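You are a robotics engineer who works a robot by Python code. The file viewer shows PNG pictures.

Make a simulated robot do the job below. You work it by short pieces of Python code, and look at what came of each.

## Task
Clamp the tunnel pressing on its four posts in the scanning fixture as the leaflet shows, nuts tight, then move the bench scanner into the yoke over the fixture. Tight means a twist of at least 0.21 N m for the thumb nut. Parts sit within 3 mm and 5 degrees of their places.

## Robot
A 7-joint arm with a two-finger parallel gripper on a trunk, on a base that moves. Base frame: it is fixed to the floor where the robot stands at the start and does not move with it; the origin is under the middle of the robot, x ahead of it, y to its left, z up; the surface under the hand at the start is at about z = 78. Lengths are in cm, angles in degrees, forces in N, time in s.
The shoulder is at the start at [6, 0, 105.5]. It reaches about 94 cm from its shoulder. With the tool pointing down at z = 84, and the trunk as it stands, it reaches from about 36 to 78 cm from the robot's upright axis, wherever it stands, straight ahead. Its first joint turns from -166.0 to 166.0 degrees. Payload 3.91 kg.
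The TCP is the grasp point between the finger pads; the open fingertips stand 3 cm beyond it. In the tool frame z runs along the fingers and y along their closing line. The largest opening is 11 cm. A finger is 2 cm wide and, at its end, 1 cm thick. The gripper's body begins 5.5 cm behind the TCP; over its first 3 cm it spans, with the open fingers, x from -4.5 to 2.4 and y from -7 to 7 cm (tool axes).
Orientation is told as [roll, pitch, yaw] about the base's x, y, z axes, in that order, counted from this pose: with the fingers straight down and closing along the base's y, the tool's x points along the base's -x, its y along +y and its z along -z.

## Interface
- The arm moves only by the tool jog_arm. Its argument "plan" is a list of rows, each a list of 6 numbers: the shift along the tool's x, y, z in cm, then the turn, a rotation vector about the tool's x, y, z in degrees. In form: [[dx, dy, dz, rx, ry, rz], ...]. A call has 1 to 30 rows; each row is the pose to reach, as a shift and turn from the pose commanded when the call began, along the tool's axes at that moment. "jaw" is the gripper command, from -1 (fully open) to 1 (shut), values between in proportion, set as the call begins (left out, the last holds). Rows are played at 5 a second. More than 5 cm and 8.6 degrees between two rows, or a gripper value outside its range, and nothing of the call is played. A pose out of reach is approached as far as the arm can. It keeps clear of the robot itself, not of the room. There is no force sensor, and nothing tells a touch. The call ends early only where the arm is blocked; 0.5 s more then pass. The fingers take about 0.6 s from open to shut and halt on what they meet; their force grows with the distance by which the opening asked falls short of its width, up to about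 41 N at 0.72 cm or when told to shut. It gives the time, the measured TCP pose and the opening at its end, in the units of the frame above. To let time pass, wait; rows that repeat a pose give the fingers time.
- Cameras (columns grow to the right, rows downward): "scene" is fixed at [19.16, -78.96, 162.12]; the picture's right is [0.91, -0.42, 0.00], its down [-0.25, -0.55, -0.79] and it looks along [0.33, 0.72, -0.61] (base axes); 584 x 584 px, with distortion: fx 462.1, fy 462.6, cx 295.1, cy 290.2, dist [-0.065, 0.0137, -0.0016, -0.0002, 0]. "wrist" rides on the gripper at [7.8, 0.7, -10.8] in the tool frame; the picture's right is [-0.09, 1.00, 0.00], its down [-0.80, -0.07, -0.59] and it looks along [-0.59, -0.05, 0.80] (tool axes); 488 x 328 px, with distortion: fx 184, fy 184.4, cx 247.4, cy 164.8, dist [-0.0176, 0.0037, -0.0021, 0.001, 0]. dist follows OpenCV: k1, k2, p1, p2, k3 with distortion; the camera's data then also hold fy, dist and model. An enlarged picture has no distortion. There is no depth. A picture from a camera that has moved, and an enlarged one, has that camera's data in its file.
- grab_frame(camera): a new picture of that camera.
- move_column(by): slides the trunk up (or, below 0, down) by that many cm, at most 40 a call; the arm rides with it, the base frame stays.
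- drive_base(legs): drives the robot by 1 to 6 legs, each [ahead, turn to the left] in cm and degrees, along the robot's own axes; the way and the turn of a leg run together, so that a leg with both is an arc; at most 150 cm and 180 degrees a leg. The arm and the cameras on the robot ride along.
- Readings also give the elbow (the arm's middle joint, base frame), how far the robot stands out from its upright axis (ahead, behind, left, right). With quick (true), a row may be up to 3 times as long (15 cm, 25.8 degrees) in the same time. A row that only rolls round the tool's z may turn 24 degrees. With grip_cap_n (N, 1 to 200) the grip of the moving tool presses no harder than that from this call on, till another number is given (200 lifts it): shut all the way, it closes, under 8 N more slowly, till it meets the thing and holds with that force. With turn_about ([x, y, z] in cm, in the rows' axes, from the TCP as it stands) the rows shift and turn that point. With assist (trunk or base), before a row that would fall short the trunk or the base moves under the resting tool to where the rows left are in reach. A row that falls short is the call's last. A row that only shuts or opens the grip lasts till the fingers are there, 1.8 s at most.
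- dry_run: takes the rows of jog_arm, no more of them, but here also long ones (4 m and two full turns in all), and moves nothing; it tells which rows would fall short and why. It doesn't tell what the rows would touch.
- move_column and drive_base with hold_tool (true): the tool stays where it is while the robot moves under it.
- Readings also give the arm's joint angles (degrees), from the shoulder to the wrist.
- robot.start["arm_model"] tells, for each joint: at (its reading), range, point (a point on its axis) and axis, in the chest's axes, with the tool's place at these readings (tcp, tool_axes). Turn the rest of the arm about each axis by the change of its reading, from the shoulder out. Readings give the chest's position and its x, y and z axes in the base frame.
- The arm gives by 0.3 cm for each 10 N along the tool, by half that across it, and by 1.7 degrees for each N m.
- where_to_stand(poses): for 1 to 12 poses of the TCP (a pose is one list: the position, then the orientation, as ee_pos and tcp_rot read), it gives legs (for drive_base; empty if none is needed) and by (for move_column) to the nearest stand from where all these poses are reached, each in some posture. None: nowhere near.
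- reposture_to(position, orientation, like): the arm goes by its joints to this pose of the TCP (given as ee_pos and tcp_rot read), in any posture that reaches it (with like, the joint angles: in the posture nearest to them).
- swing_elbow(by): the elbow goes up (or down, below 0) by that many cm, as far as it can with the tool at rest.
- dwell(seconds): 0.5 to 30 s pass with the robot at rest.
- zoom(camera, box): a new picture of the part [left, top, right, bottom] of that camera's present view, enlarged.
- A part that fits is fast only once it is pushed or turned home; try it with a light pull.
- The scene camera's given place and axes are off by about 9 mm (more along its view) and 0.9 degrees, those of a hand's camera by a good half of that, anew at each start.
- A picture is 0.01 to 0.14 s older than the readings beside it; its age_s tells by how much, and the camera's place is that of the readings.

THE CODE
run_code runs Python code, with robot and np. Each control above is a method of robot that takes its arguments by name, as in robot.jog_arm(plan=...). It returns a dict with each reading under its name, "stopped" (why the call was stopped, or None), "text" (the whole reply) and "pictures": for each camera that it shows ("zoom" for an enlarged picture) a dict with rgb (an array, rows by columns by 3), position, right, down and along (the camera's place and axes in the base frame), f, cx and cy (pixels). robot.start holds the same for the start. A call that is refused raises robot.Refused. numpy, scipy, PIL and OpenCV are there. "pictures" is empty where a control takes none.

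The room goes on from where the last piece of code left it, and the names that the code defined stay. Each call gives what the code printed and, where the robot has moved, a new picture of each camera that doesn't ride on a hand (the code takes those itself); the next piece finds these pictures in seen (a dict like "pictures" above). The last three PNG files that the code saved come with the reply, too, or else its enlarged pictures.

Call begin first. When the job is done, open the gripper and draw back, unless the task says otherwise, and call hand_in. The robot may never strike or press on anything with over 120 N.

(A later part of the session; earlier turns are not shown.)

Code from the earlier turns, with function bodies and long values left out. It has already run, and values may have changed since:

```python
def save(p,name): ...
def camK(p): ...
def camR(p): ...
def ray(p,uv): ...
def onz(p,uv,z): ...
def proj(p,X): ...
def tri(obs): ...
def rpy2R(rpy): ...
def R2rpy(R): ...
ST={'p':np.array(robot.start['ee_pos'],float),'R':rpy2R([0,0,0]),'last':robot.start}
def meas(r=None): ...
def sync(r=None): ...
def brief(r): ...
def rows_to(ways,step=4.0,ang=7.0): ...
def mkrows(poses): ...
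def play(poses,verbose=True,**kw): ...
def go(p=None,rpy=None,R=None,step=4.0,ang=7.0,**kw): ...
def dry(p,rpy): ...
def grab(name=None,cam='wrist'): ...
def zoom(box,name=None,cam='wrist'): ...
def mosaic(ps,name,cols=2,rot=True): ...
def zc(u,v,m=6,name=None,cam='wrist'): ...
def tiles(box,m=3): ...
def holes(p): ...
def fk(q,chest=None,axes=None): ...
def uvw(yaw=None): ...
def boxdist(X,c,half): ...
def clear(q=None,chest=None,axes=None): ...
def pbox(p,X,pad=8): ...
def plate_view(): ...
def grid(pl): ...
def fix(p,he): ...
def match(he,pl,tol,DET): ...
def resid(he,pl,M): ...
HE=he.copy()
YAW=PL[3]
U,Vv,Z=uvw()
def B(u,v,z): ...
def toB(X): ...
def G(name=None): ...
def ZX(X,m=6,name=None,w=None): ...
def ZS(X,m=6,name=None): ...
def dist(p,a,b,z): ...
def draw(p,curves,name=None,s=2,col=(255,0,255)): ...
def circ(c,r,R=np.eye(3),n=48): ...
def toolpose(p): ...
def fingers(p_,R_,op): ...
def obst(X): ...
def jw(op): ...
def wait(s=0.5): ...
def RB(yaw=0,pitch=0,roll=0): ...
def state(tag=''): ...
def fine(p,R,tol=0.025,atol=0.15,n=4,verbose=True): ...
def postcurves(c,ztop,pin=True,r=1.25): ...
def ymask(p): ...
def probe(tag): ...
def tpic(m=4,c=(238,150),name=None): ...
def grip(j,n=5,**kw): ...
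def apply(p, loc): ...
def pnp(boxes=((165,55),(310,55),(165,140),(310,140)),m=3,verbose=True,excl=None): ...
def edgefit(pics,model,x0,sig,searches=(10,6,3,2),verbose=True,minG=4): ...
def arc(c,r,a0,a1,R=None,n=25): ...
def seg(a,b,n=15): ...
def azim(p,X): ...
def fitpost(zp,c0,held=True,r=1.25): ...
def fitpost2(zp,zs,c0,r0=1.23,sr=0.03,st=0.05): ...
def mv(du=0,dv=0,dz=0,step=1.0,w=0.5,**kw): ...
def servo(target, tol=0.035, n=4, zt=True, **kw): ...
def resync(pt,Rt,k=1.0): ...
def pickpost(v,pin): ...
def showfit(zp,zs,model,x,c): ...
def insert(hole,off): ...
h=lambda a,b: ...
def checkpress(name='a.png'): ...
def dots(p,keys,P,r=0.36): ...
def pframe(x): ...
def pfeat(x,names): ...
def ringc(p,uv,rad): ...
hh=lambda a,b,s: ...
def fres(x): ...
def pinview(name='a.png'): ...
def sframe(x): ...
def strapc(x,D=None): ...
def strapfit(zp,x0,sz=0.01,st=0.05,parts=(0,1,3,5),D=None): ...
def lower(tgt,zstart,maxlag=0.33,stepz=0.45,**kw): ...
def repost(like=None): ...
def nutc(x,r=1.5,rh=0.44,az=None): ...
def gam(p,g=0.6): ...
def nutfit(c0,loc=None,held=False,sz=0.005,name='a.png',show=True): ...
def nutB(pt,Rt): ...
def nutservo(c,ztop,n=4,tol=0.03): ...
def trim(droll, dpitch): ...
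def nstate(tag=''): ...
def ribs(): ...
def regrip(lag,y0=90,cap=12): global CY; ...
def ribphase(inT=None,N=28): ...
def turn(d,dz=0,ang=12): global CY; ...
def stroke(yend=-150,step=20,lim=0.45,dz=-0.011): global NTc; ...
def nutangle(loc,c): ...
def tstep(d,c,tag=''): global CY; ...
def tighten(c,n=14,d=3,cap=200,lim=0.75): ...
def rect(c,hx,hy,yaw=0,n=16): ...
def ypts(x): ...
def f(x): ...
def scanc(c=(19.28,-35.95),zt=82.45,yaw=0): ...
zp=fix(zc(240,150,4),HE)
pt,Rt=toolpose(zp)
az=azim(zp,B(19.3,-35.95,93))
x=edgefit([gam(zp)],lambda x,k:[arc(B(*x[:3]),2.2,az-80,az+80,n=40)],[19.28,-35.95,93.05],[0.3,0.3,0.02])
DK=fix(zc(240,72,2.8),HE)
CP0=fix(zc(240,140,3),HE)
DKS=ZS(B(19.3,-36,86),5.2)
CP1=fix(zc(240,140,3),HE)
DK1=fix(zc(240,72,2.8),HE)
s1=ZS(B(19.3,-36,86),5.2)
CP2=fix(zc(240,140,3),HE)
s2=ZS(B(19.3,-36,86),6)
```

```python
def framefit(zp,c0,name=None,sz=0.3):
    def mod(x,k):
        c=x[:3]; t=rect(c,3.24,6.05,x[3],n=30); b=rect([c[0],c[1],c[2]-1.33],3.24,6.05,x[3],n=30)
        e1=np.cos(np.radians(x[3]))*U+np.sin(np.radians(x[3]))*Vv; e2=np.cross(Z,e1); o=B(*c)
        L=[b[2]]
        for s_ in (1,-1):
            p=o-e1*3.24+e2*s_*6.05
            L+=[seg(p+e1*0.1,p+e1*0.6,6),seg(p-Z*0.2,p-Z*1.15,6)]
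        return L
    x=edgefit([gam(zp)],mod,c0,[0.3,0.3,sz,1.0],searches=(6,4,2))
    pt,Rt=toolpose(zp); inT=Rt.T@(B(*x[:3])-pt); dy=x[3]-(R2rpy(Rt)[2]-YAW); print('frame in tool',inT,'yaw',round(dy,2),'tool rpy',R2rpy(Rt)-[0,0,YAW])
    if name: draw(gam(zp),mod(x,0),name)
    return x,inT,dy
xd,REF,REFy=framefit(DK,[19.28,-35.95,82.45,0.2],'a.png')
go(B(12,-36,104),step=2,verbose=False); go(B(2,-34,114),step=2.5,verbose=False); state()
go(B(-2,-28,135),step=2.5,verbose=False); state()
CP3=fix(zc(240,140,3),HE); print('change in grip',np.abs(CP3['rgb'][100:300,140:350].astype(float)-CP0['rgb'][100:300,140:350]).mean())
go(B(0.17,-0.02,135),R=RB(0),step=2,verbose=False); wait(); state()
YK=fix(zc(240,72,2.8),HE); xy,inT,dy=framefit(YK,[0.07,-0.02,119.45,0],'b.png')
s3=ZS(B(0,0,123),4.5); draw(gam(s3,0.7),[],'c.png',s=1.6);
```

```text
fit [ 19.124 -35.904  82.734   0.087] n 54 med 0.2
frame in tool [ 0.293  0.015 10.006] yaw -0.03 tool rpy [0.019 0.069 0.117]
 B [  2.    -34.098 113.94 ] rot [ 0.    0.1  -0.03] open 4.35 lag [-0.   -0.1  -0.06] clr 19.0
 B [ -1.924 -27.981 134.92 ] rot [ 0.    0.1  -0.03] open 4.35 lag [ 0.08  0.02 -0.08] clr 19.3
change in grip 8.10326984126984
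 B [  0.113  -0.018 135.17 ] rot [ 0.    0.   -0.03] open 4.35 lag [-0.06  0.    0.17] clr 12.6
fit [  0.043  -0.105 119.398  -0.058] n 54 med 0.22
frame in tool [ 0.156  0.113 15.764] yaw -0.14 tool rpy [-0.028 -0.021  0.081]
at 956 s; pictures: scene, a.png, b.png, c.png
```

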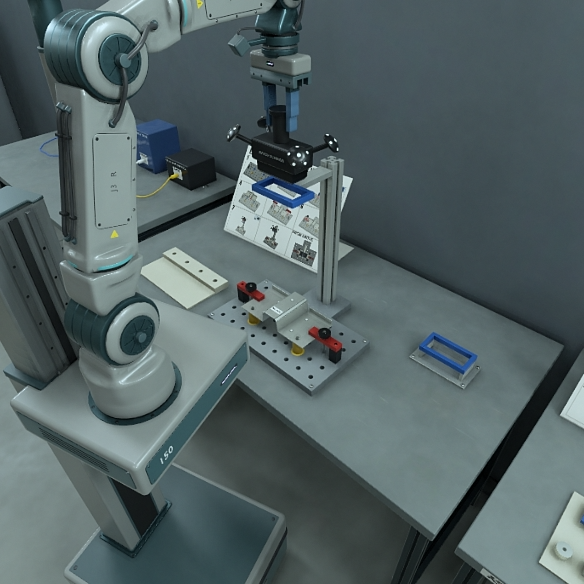

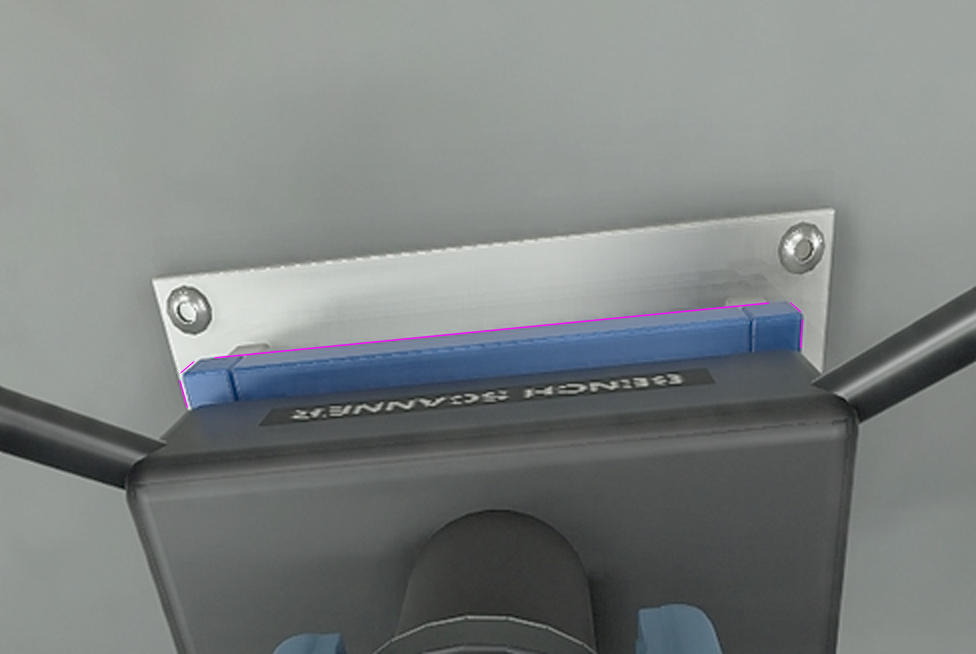

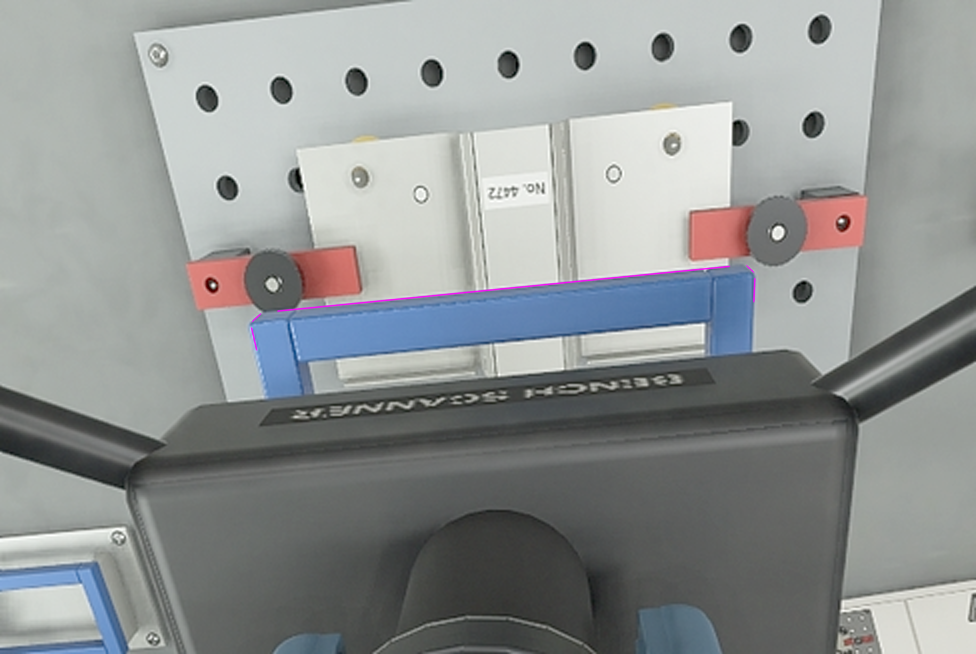

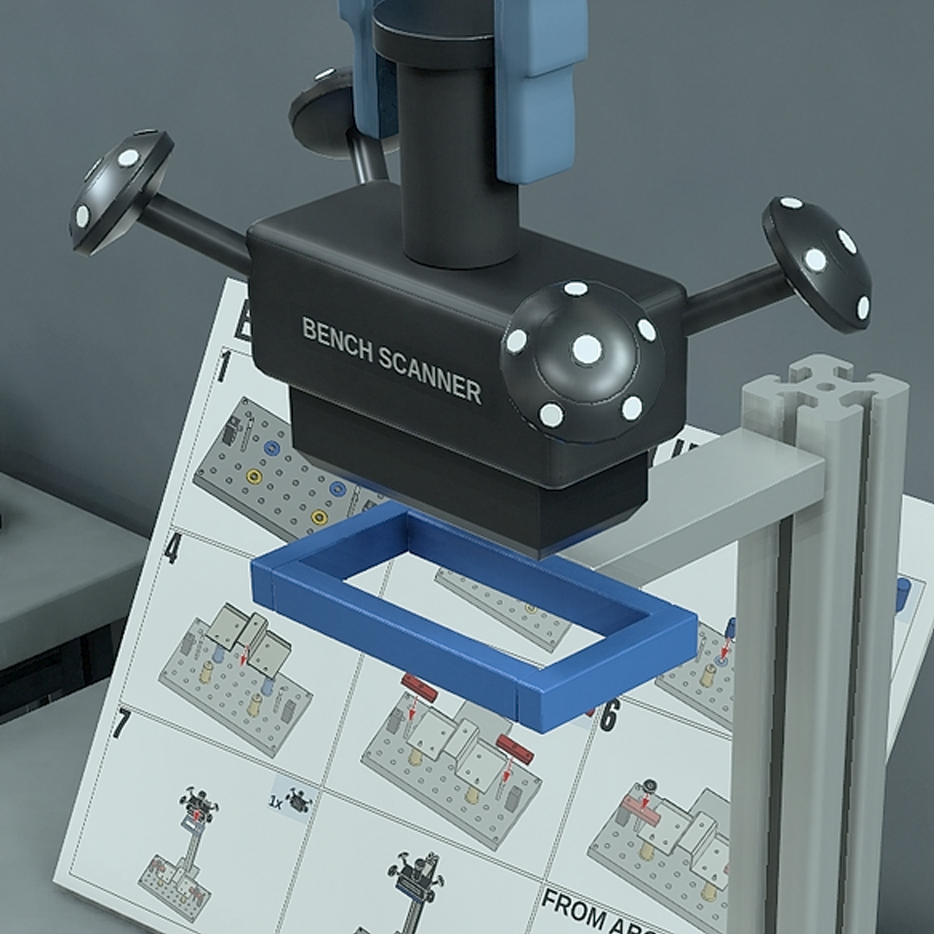

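```python
mv(du=0.07,dv=0.09,dz=-2.3,step=0.8); state()
def ycheck(name='a.png'):
    YK=fix(zc(240,72,2.8),HE); x,inT,dy=framefit(YK,[0.07,-0.02,119.5,0],name); return inT,dy
inT,dy=ycheck()
s3=ZS(B(0,0,121),6); draw(gam(s3,0.6),[],'b.png',s=1.7);
```

```text
B [  0.239  -0.025 132.73 ] rot [ 0.    0.   -0.03] open 4.35 lag [-0.   -0.1   0.03] clr 10.3
fit [  0.114   0.089 119.426  -0.067] n 54 med 0.2
frame in tool [ 0.199 -0.027 13.446] yaw -0.17 tool rpy [-0.078 -0.011  0.098]
at 957 s; pictures: scene, a.png, b.png
```

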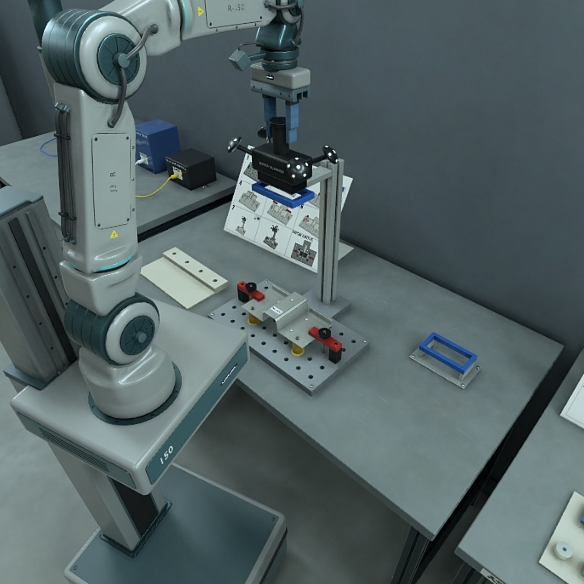

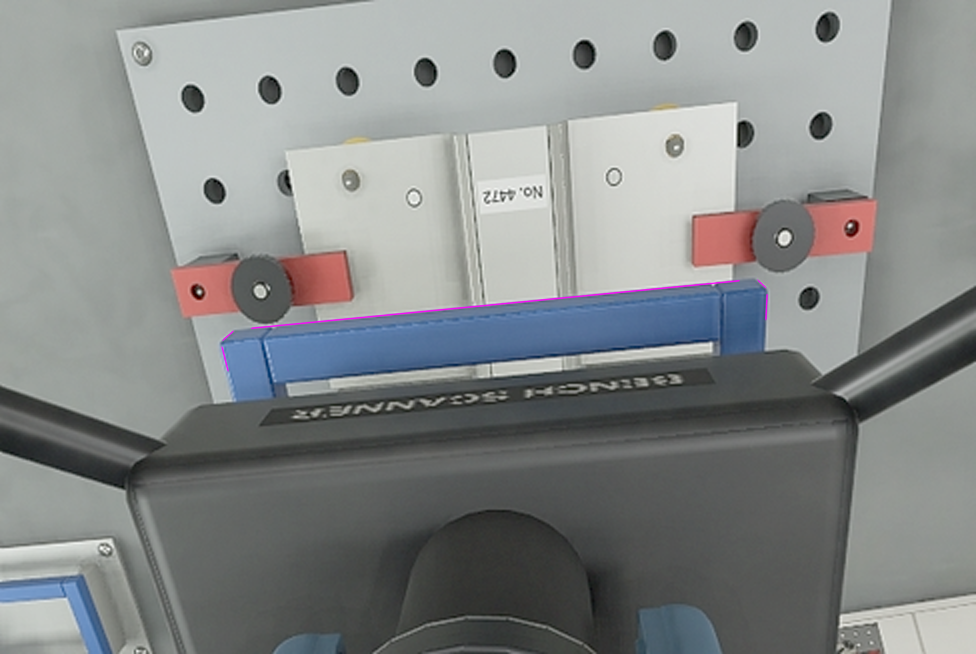

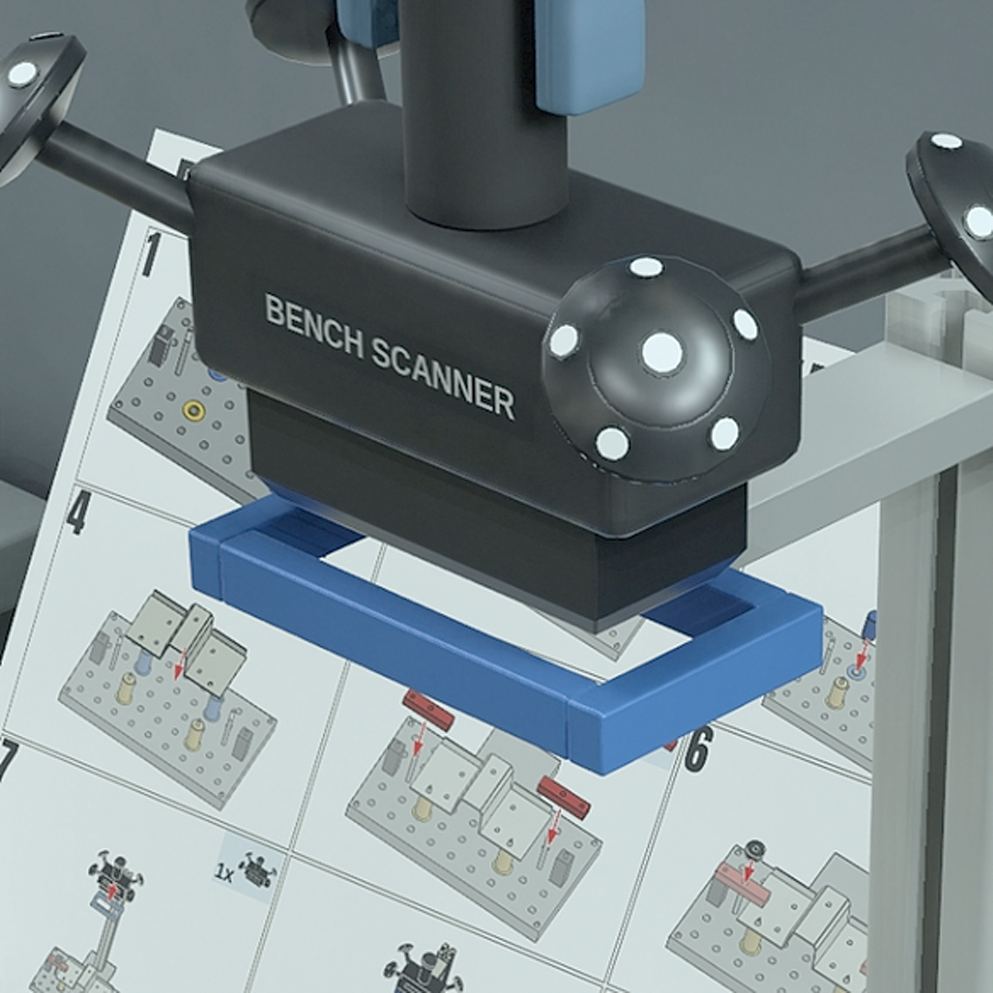

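```python
mv(du=0.02,dv=-0.02,dz=-0.5,step=0.5)
for i in range(14):
    zc_=toB(ST['p'])[2]; mv(dz=-0.5 if zc_>130.5 else -0.2,step=0.5)
    YK=fix(zc(240,72,2.8),HE); pt,Rt=toolpose(YK); lag=((toB(pt)[2]+toB(meas()[0])[2])/2)-toB(ST['p'])[2]
    print('cmd',toB(ST['p']),'read',toB(meas()[0]),'cam',toB(pt),'lag',round(lag,2))
    if lag>0.3: break
inT,dy=ycheck(); s3=ZS(B(0,0,121),6); draw(gam(s3,0.6),[],'b.png',s=1.7);
```

```text
cmd [  0.26   0.05 131.7 ] read [  0.232  -0.098 131.78 ] cam [  0.228   0.006 131.755] lag 0.07
cmd [  0.26   0.05 131.2 ] read [  0.405  -0.016 131.34 ] cam [  0.272  -0.039 131.315] lag 0.13
cmd [  0.26   0.05 130.7 ] read [  0.279  -0.063 130.68 ] cam [  0.303  -0.152 130.844] lag 0.06
cmd [  0.26   0.05 130.2 ] read [  0.399  -0.003 130.26 ] cam [  0.263  -0.107 130.305] lag 0.08
cmd [  0.26   0.05 130.  ] read [  0.36   -0.074 130.13 ] cam [  0.276  -0.035 130.152] lag 0.14
cmd [  0.26   0.05 129.8 ] read [  0.282  -0.107 129.83 ] cam [  0.358   0.162 129.701] lag -0.03
cmd [  0.26   0.05 129.6 ] read [  0.325   0.027 129.51 ] cam [  0.224  -0.111 129.58 ] lag -0.06
cmd [  0.26   0.05 129.4 ] read [  0.39    0.001 129.52 ] cam [  0.305   0.06  129.522] lag 0.12
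cmd [  0.26   0.05 129.2 ] read [  0.295   0.114 129.55 ] cam [  0.166   0.029 129.505] lag 0.33
fit [ -0.021   0.036 119.385   0.016] n 54 med 0.24
frame in tool [ 0.208 -0.01  10.12 ] yaw -0.15 tool rpy [ 0.103 -0.125  0.163]
at 968 s; pictures: scene, a.png, b.png
```

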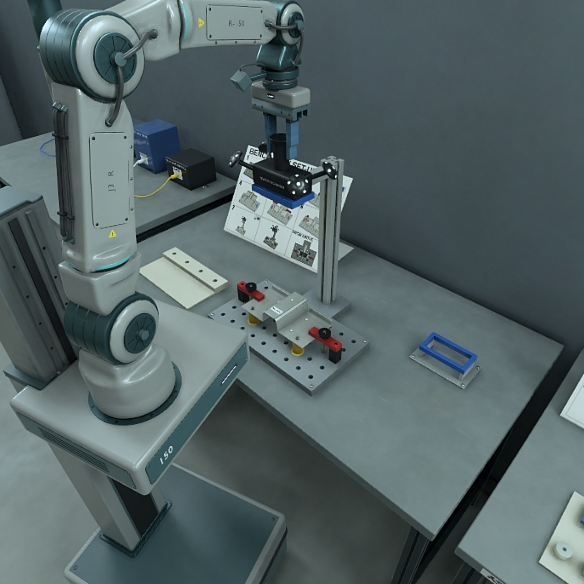

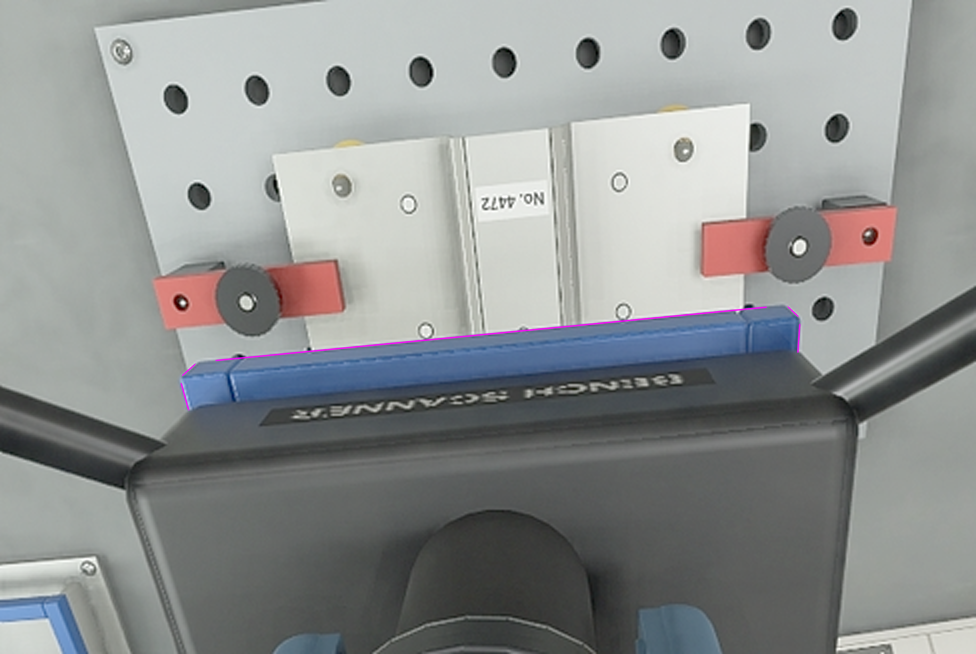

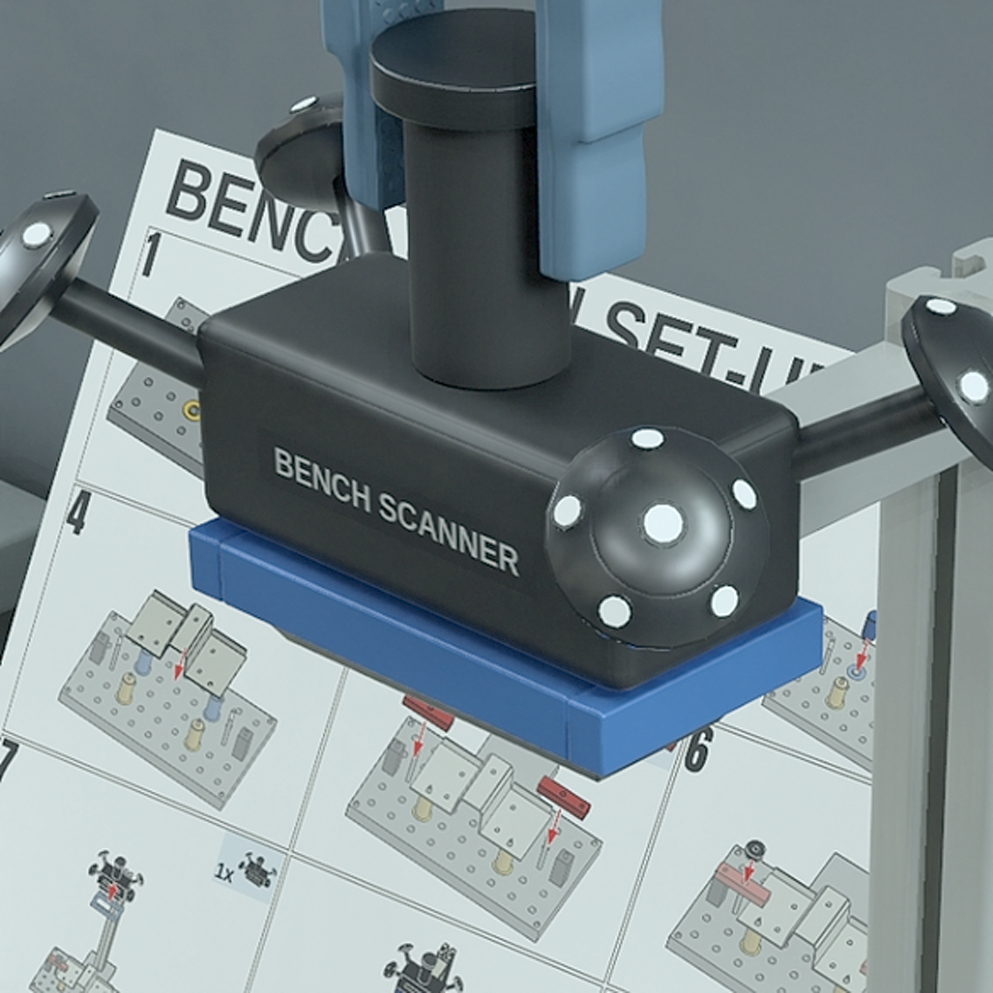

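```python
mv(dz=0.22,w=0); grip(jw(7),6); wait(); mv(dz=8,step=2); state()
wf=G(); ZF=fix(zc(243,85,2.3),HE); draw(gam(ZF,0.8),[],'a.png')
go(B(-12,-26,138),jaw=-1,step=3,verbose=False); wait(2); state(); print(brief(ST['last']))
f1=ZS(B(0,0,123),4.5); f2=ZS(B(0,0,84),4)
mosaic([gam(f1,0.7),f2],'b.png',rot=False)
o=np.r_[0,0,84.11,0,0,0]
cs=pfeat(o,['hR','hL','fR','bR','t'])+strapc([0,13,85.5,0,0,0])+strapc([0,-13,85.5,0,0,180])+[circ(B(0,s_*13,87.0),1.5) for s_ in(1,-1)]
draw(f2,cs,'c.png',s=2);
```

```text
B [  0.318  -0.1   137.39 ] rot [ 0.    0.1  -0.03] open 7.01 lag [ 0.06 -0.15 -0.03] clr 14.9
 B [-11.982 -26.018 137.97 ] rot [ 0.    0.1  -0.03] open 10.99 lag [ 0.02 -0.02 -0.03] clr 21.9
t=977.1 pos=[51.38, -25.65, 137.97] rot=[0.0, 0.1, 21.7] open=10.99 q=[-63.8, -1.4, -25.5, 85.9, -0.6, 95.4, -33.6] stop=None
at 977 s; pictures: scene, a.png, b.png, c.png
```

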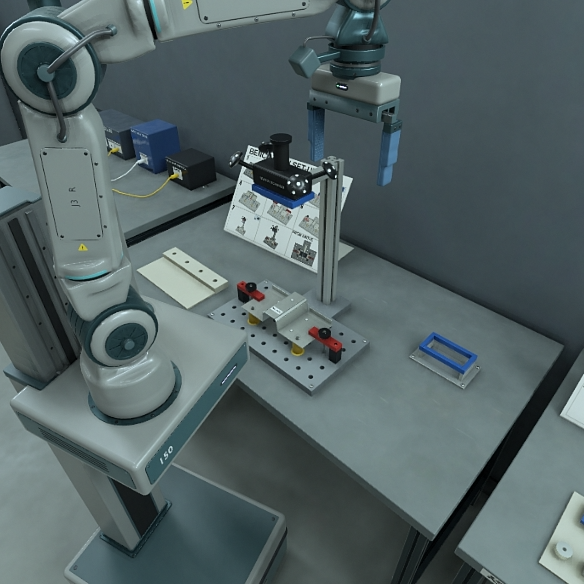

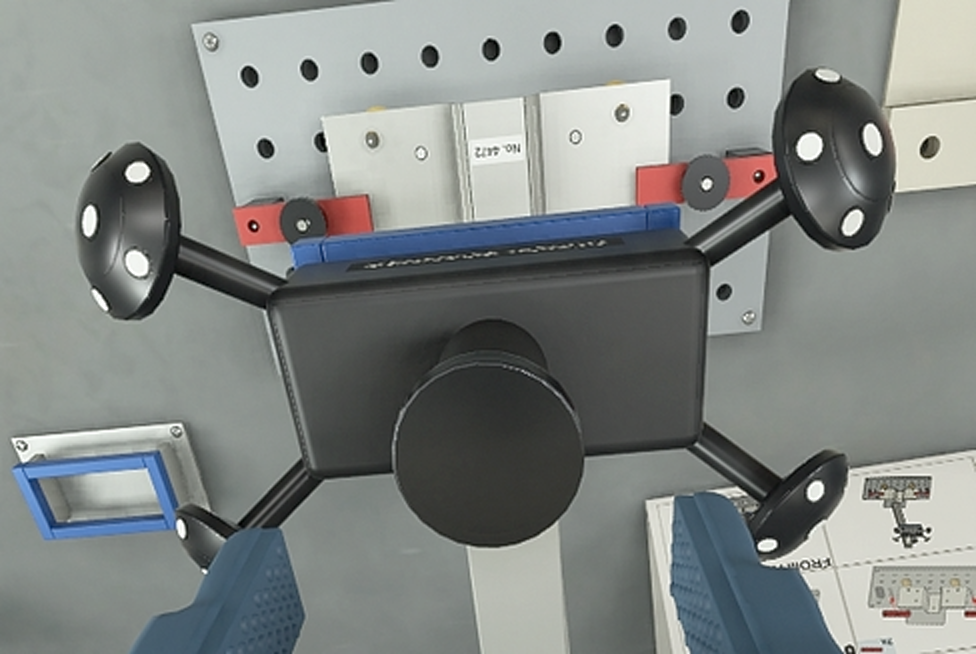

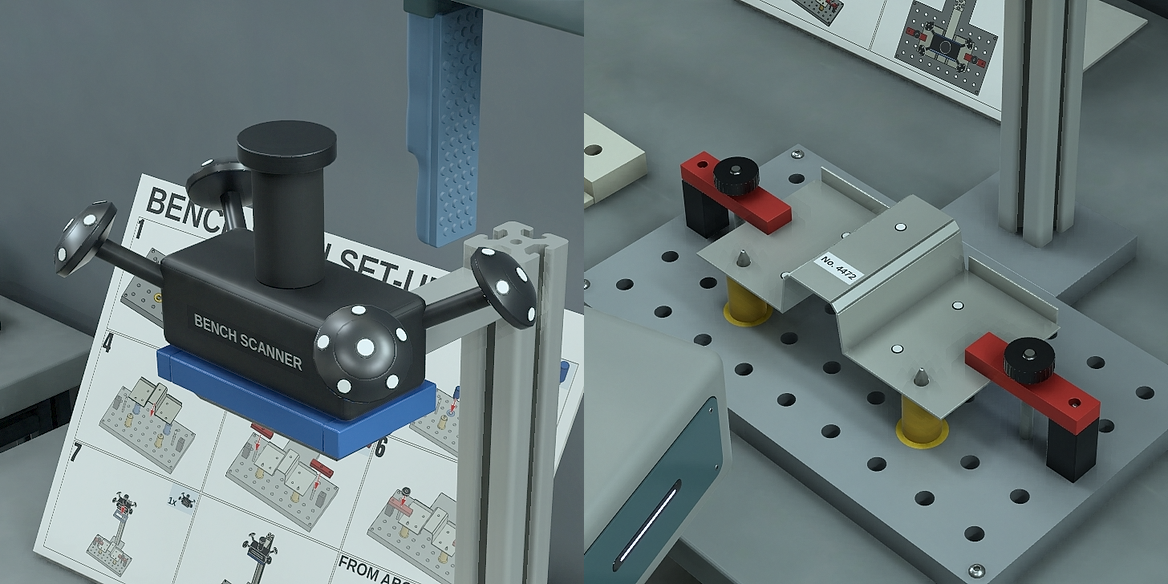

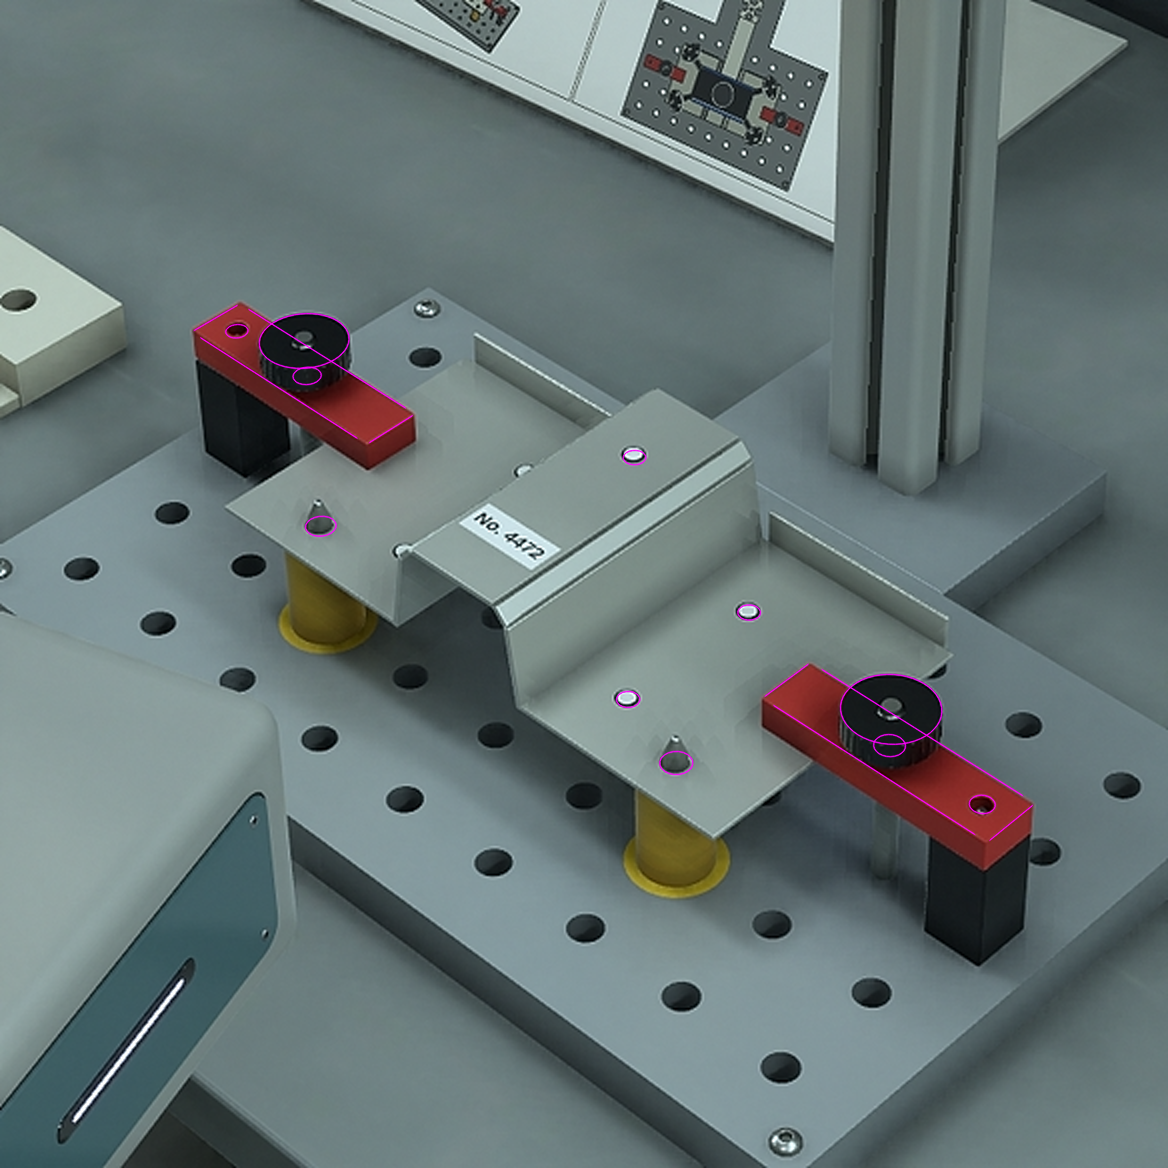

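Request:
hand_in()

```text
Handed in.
```

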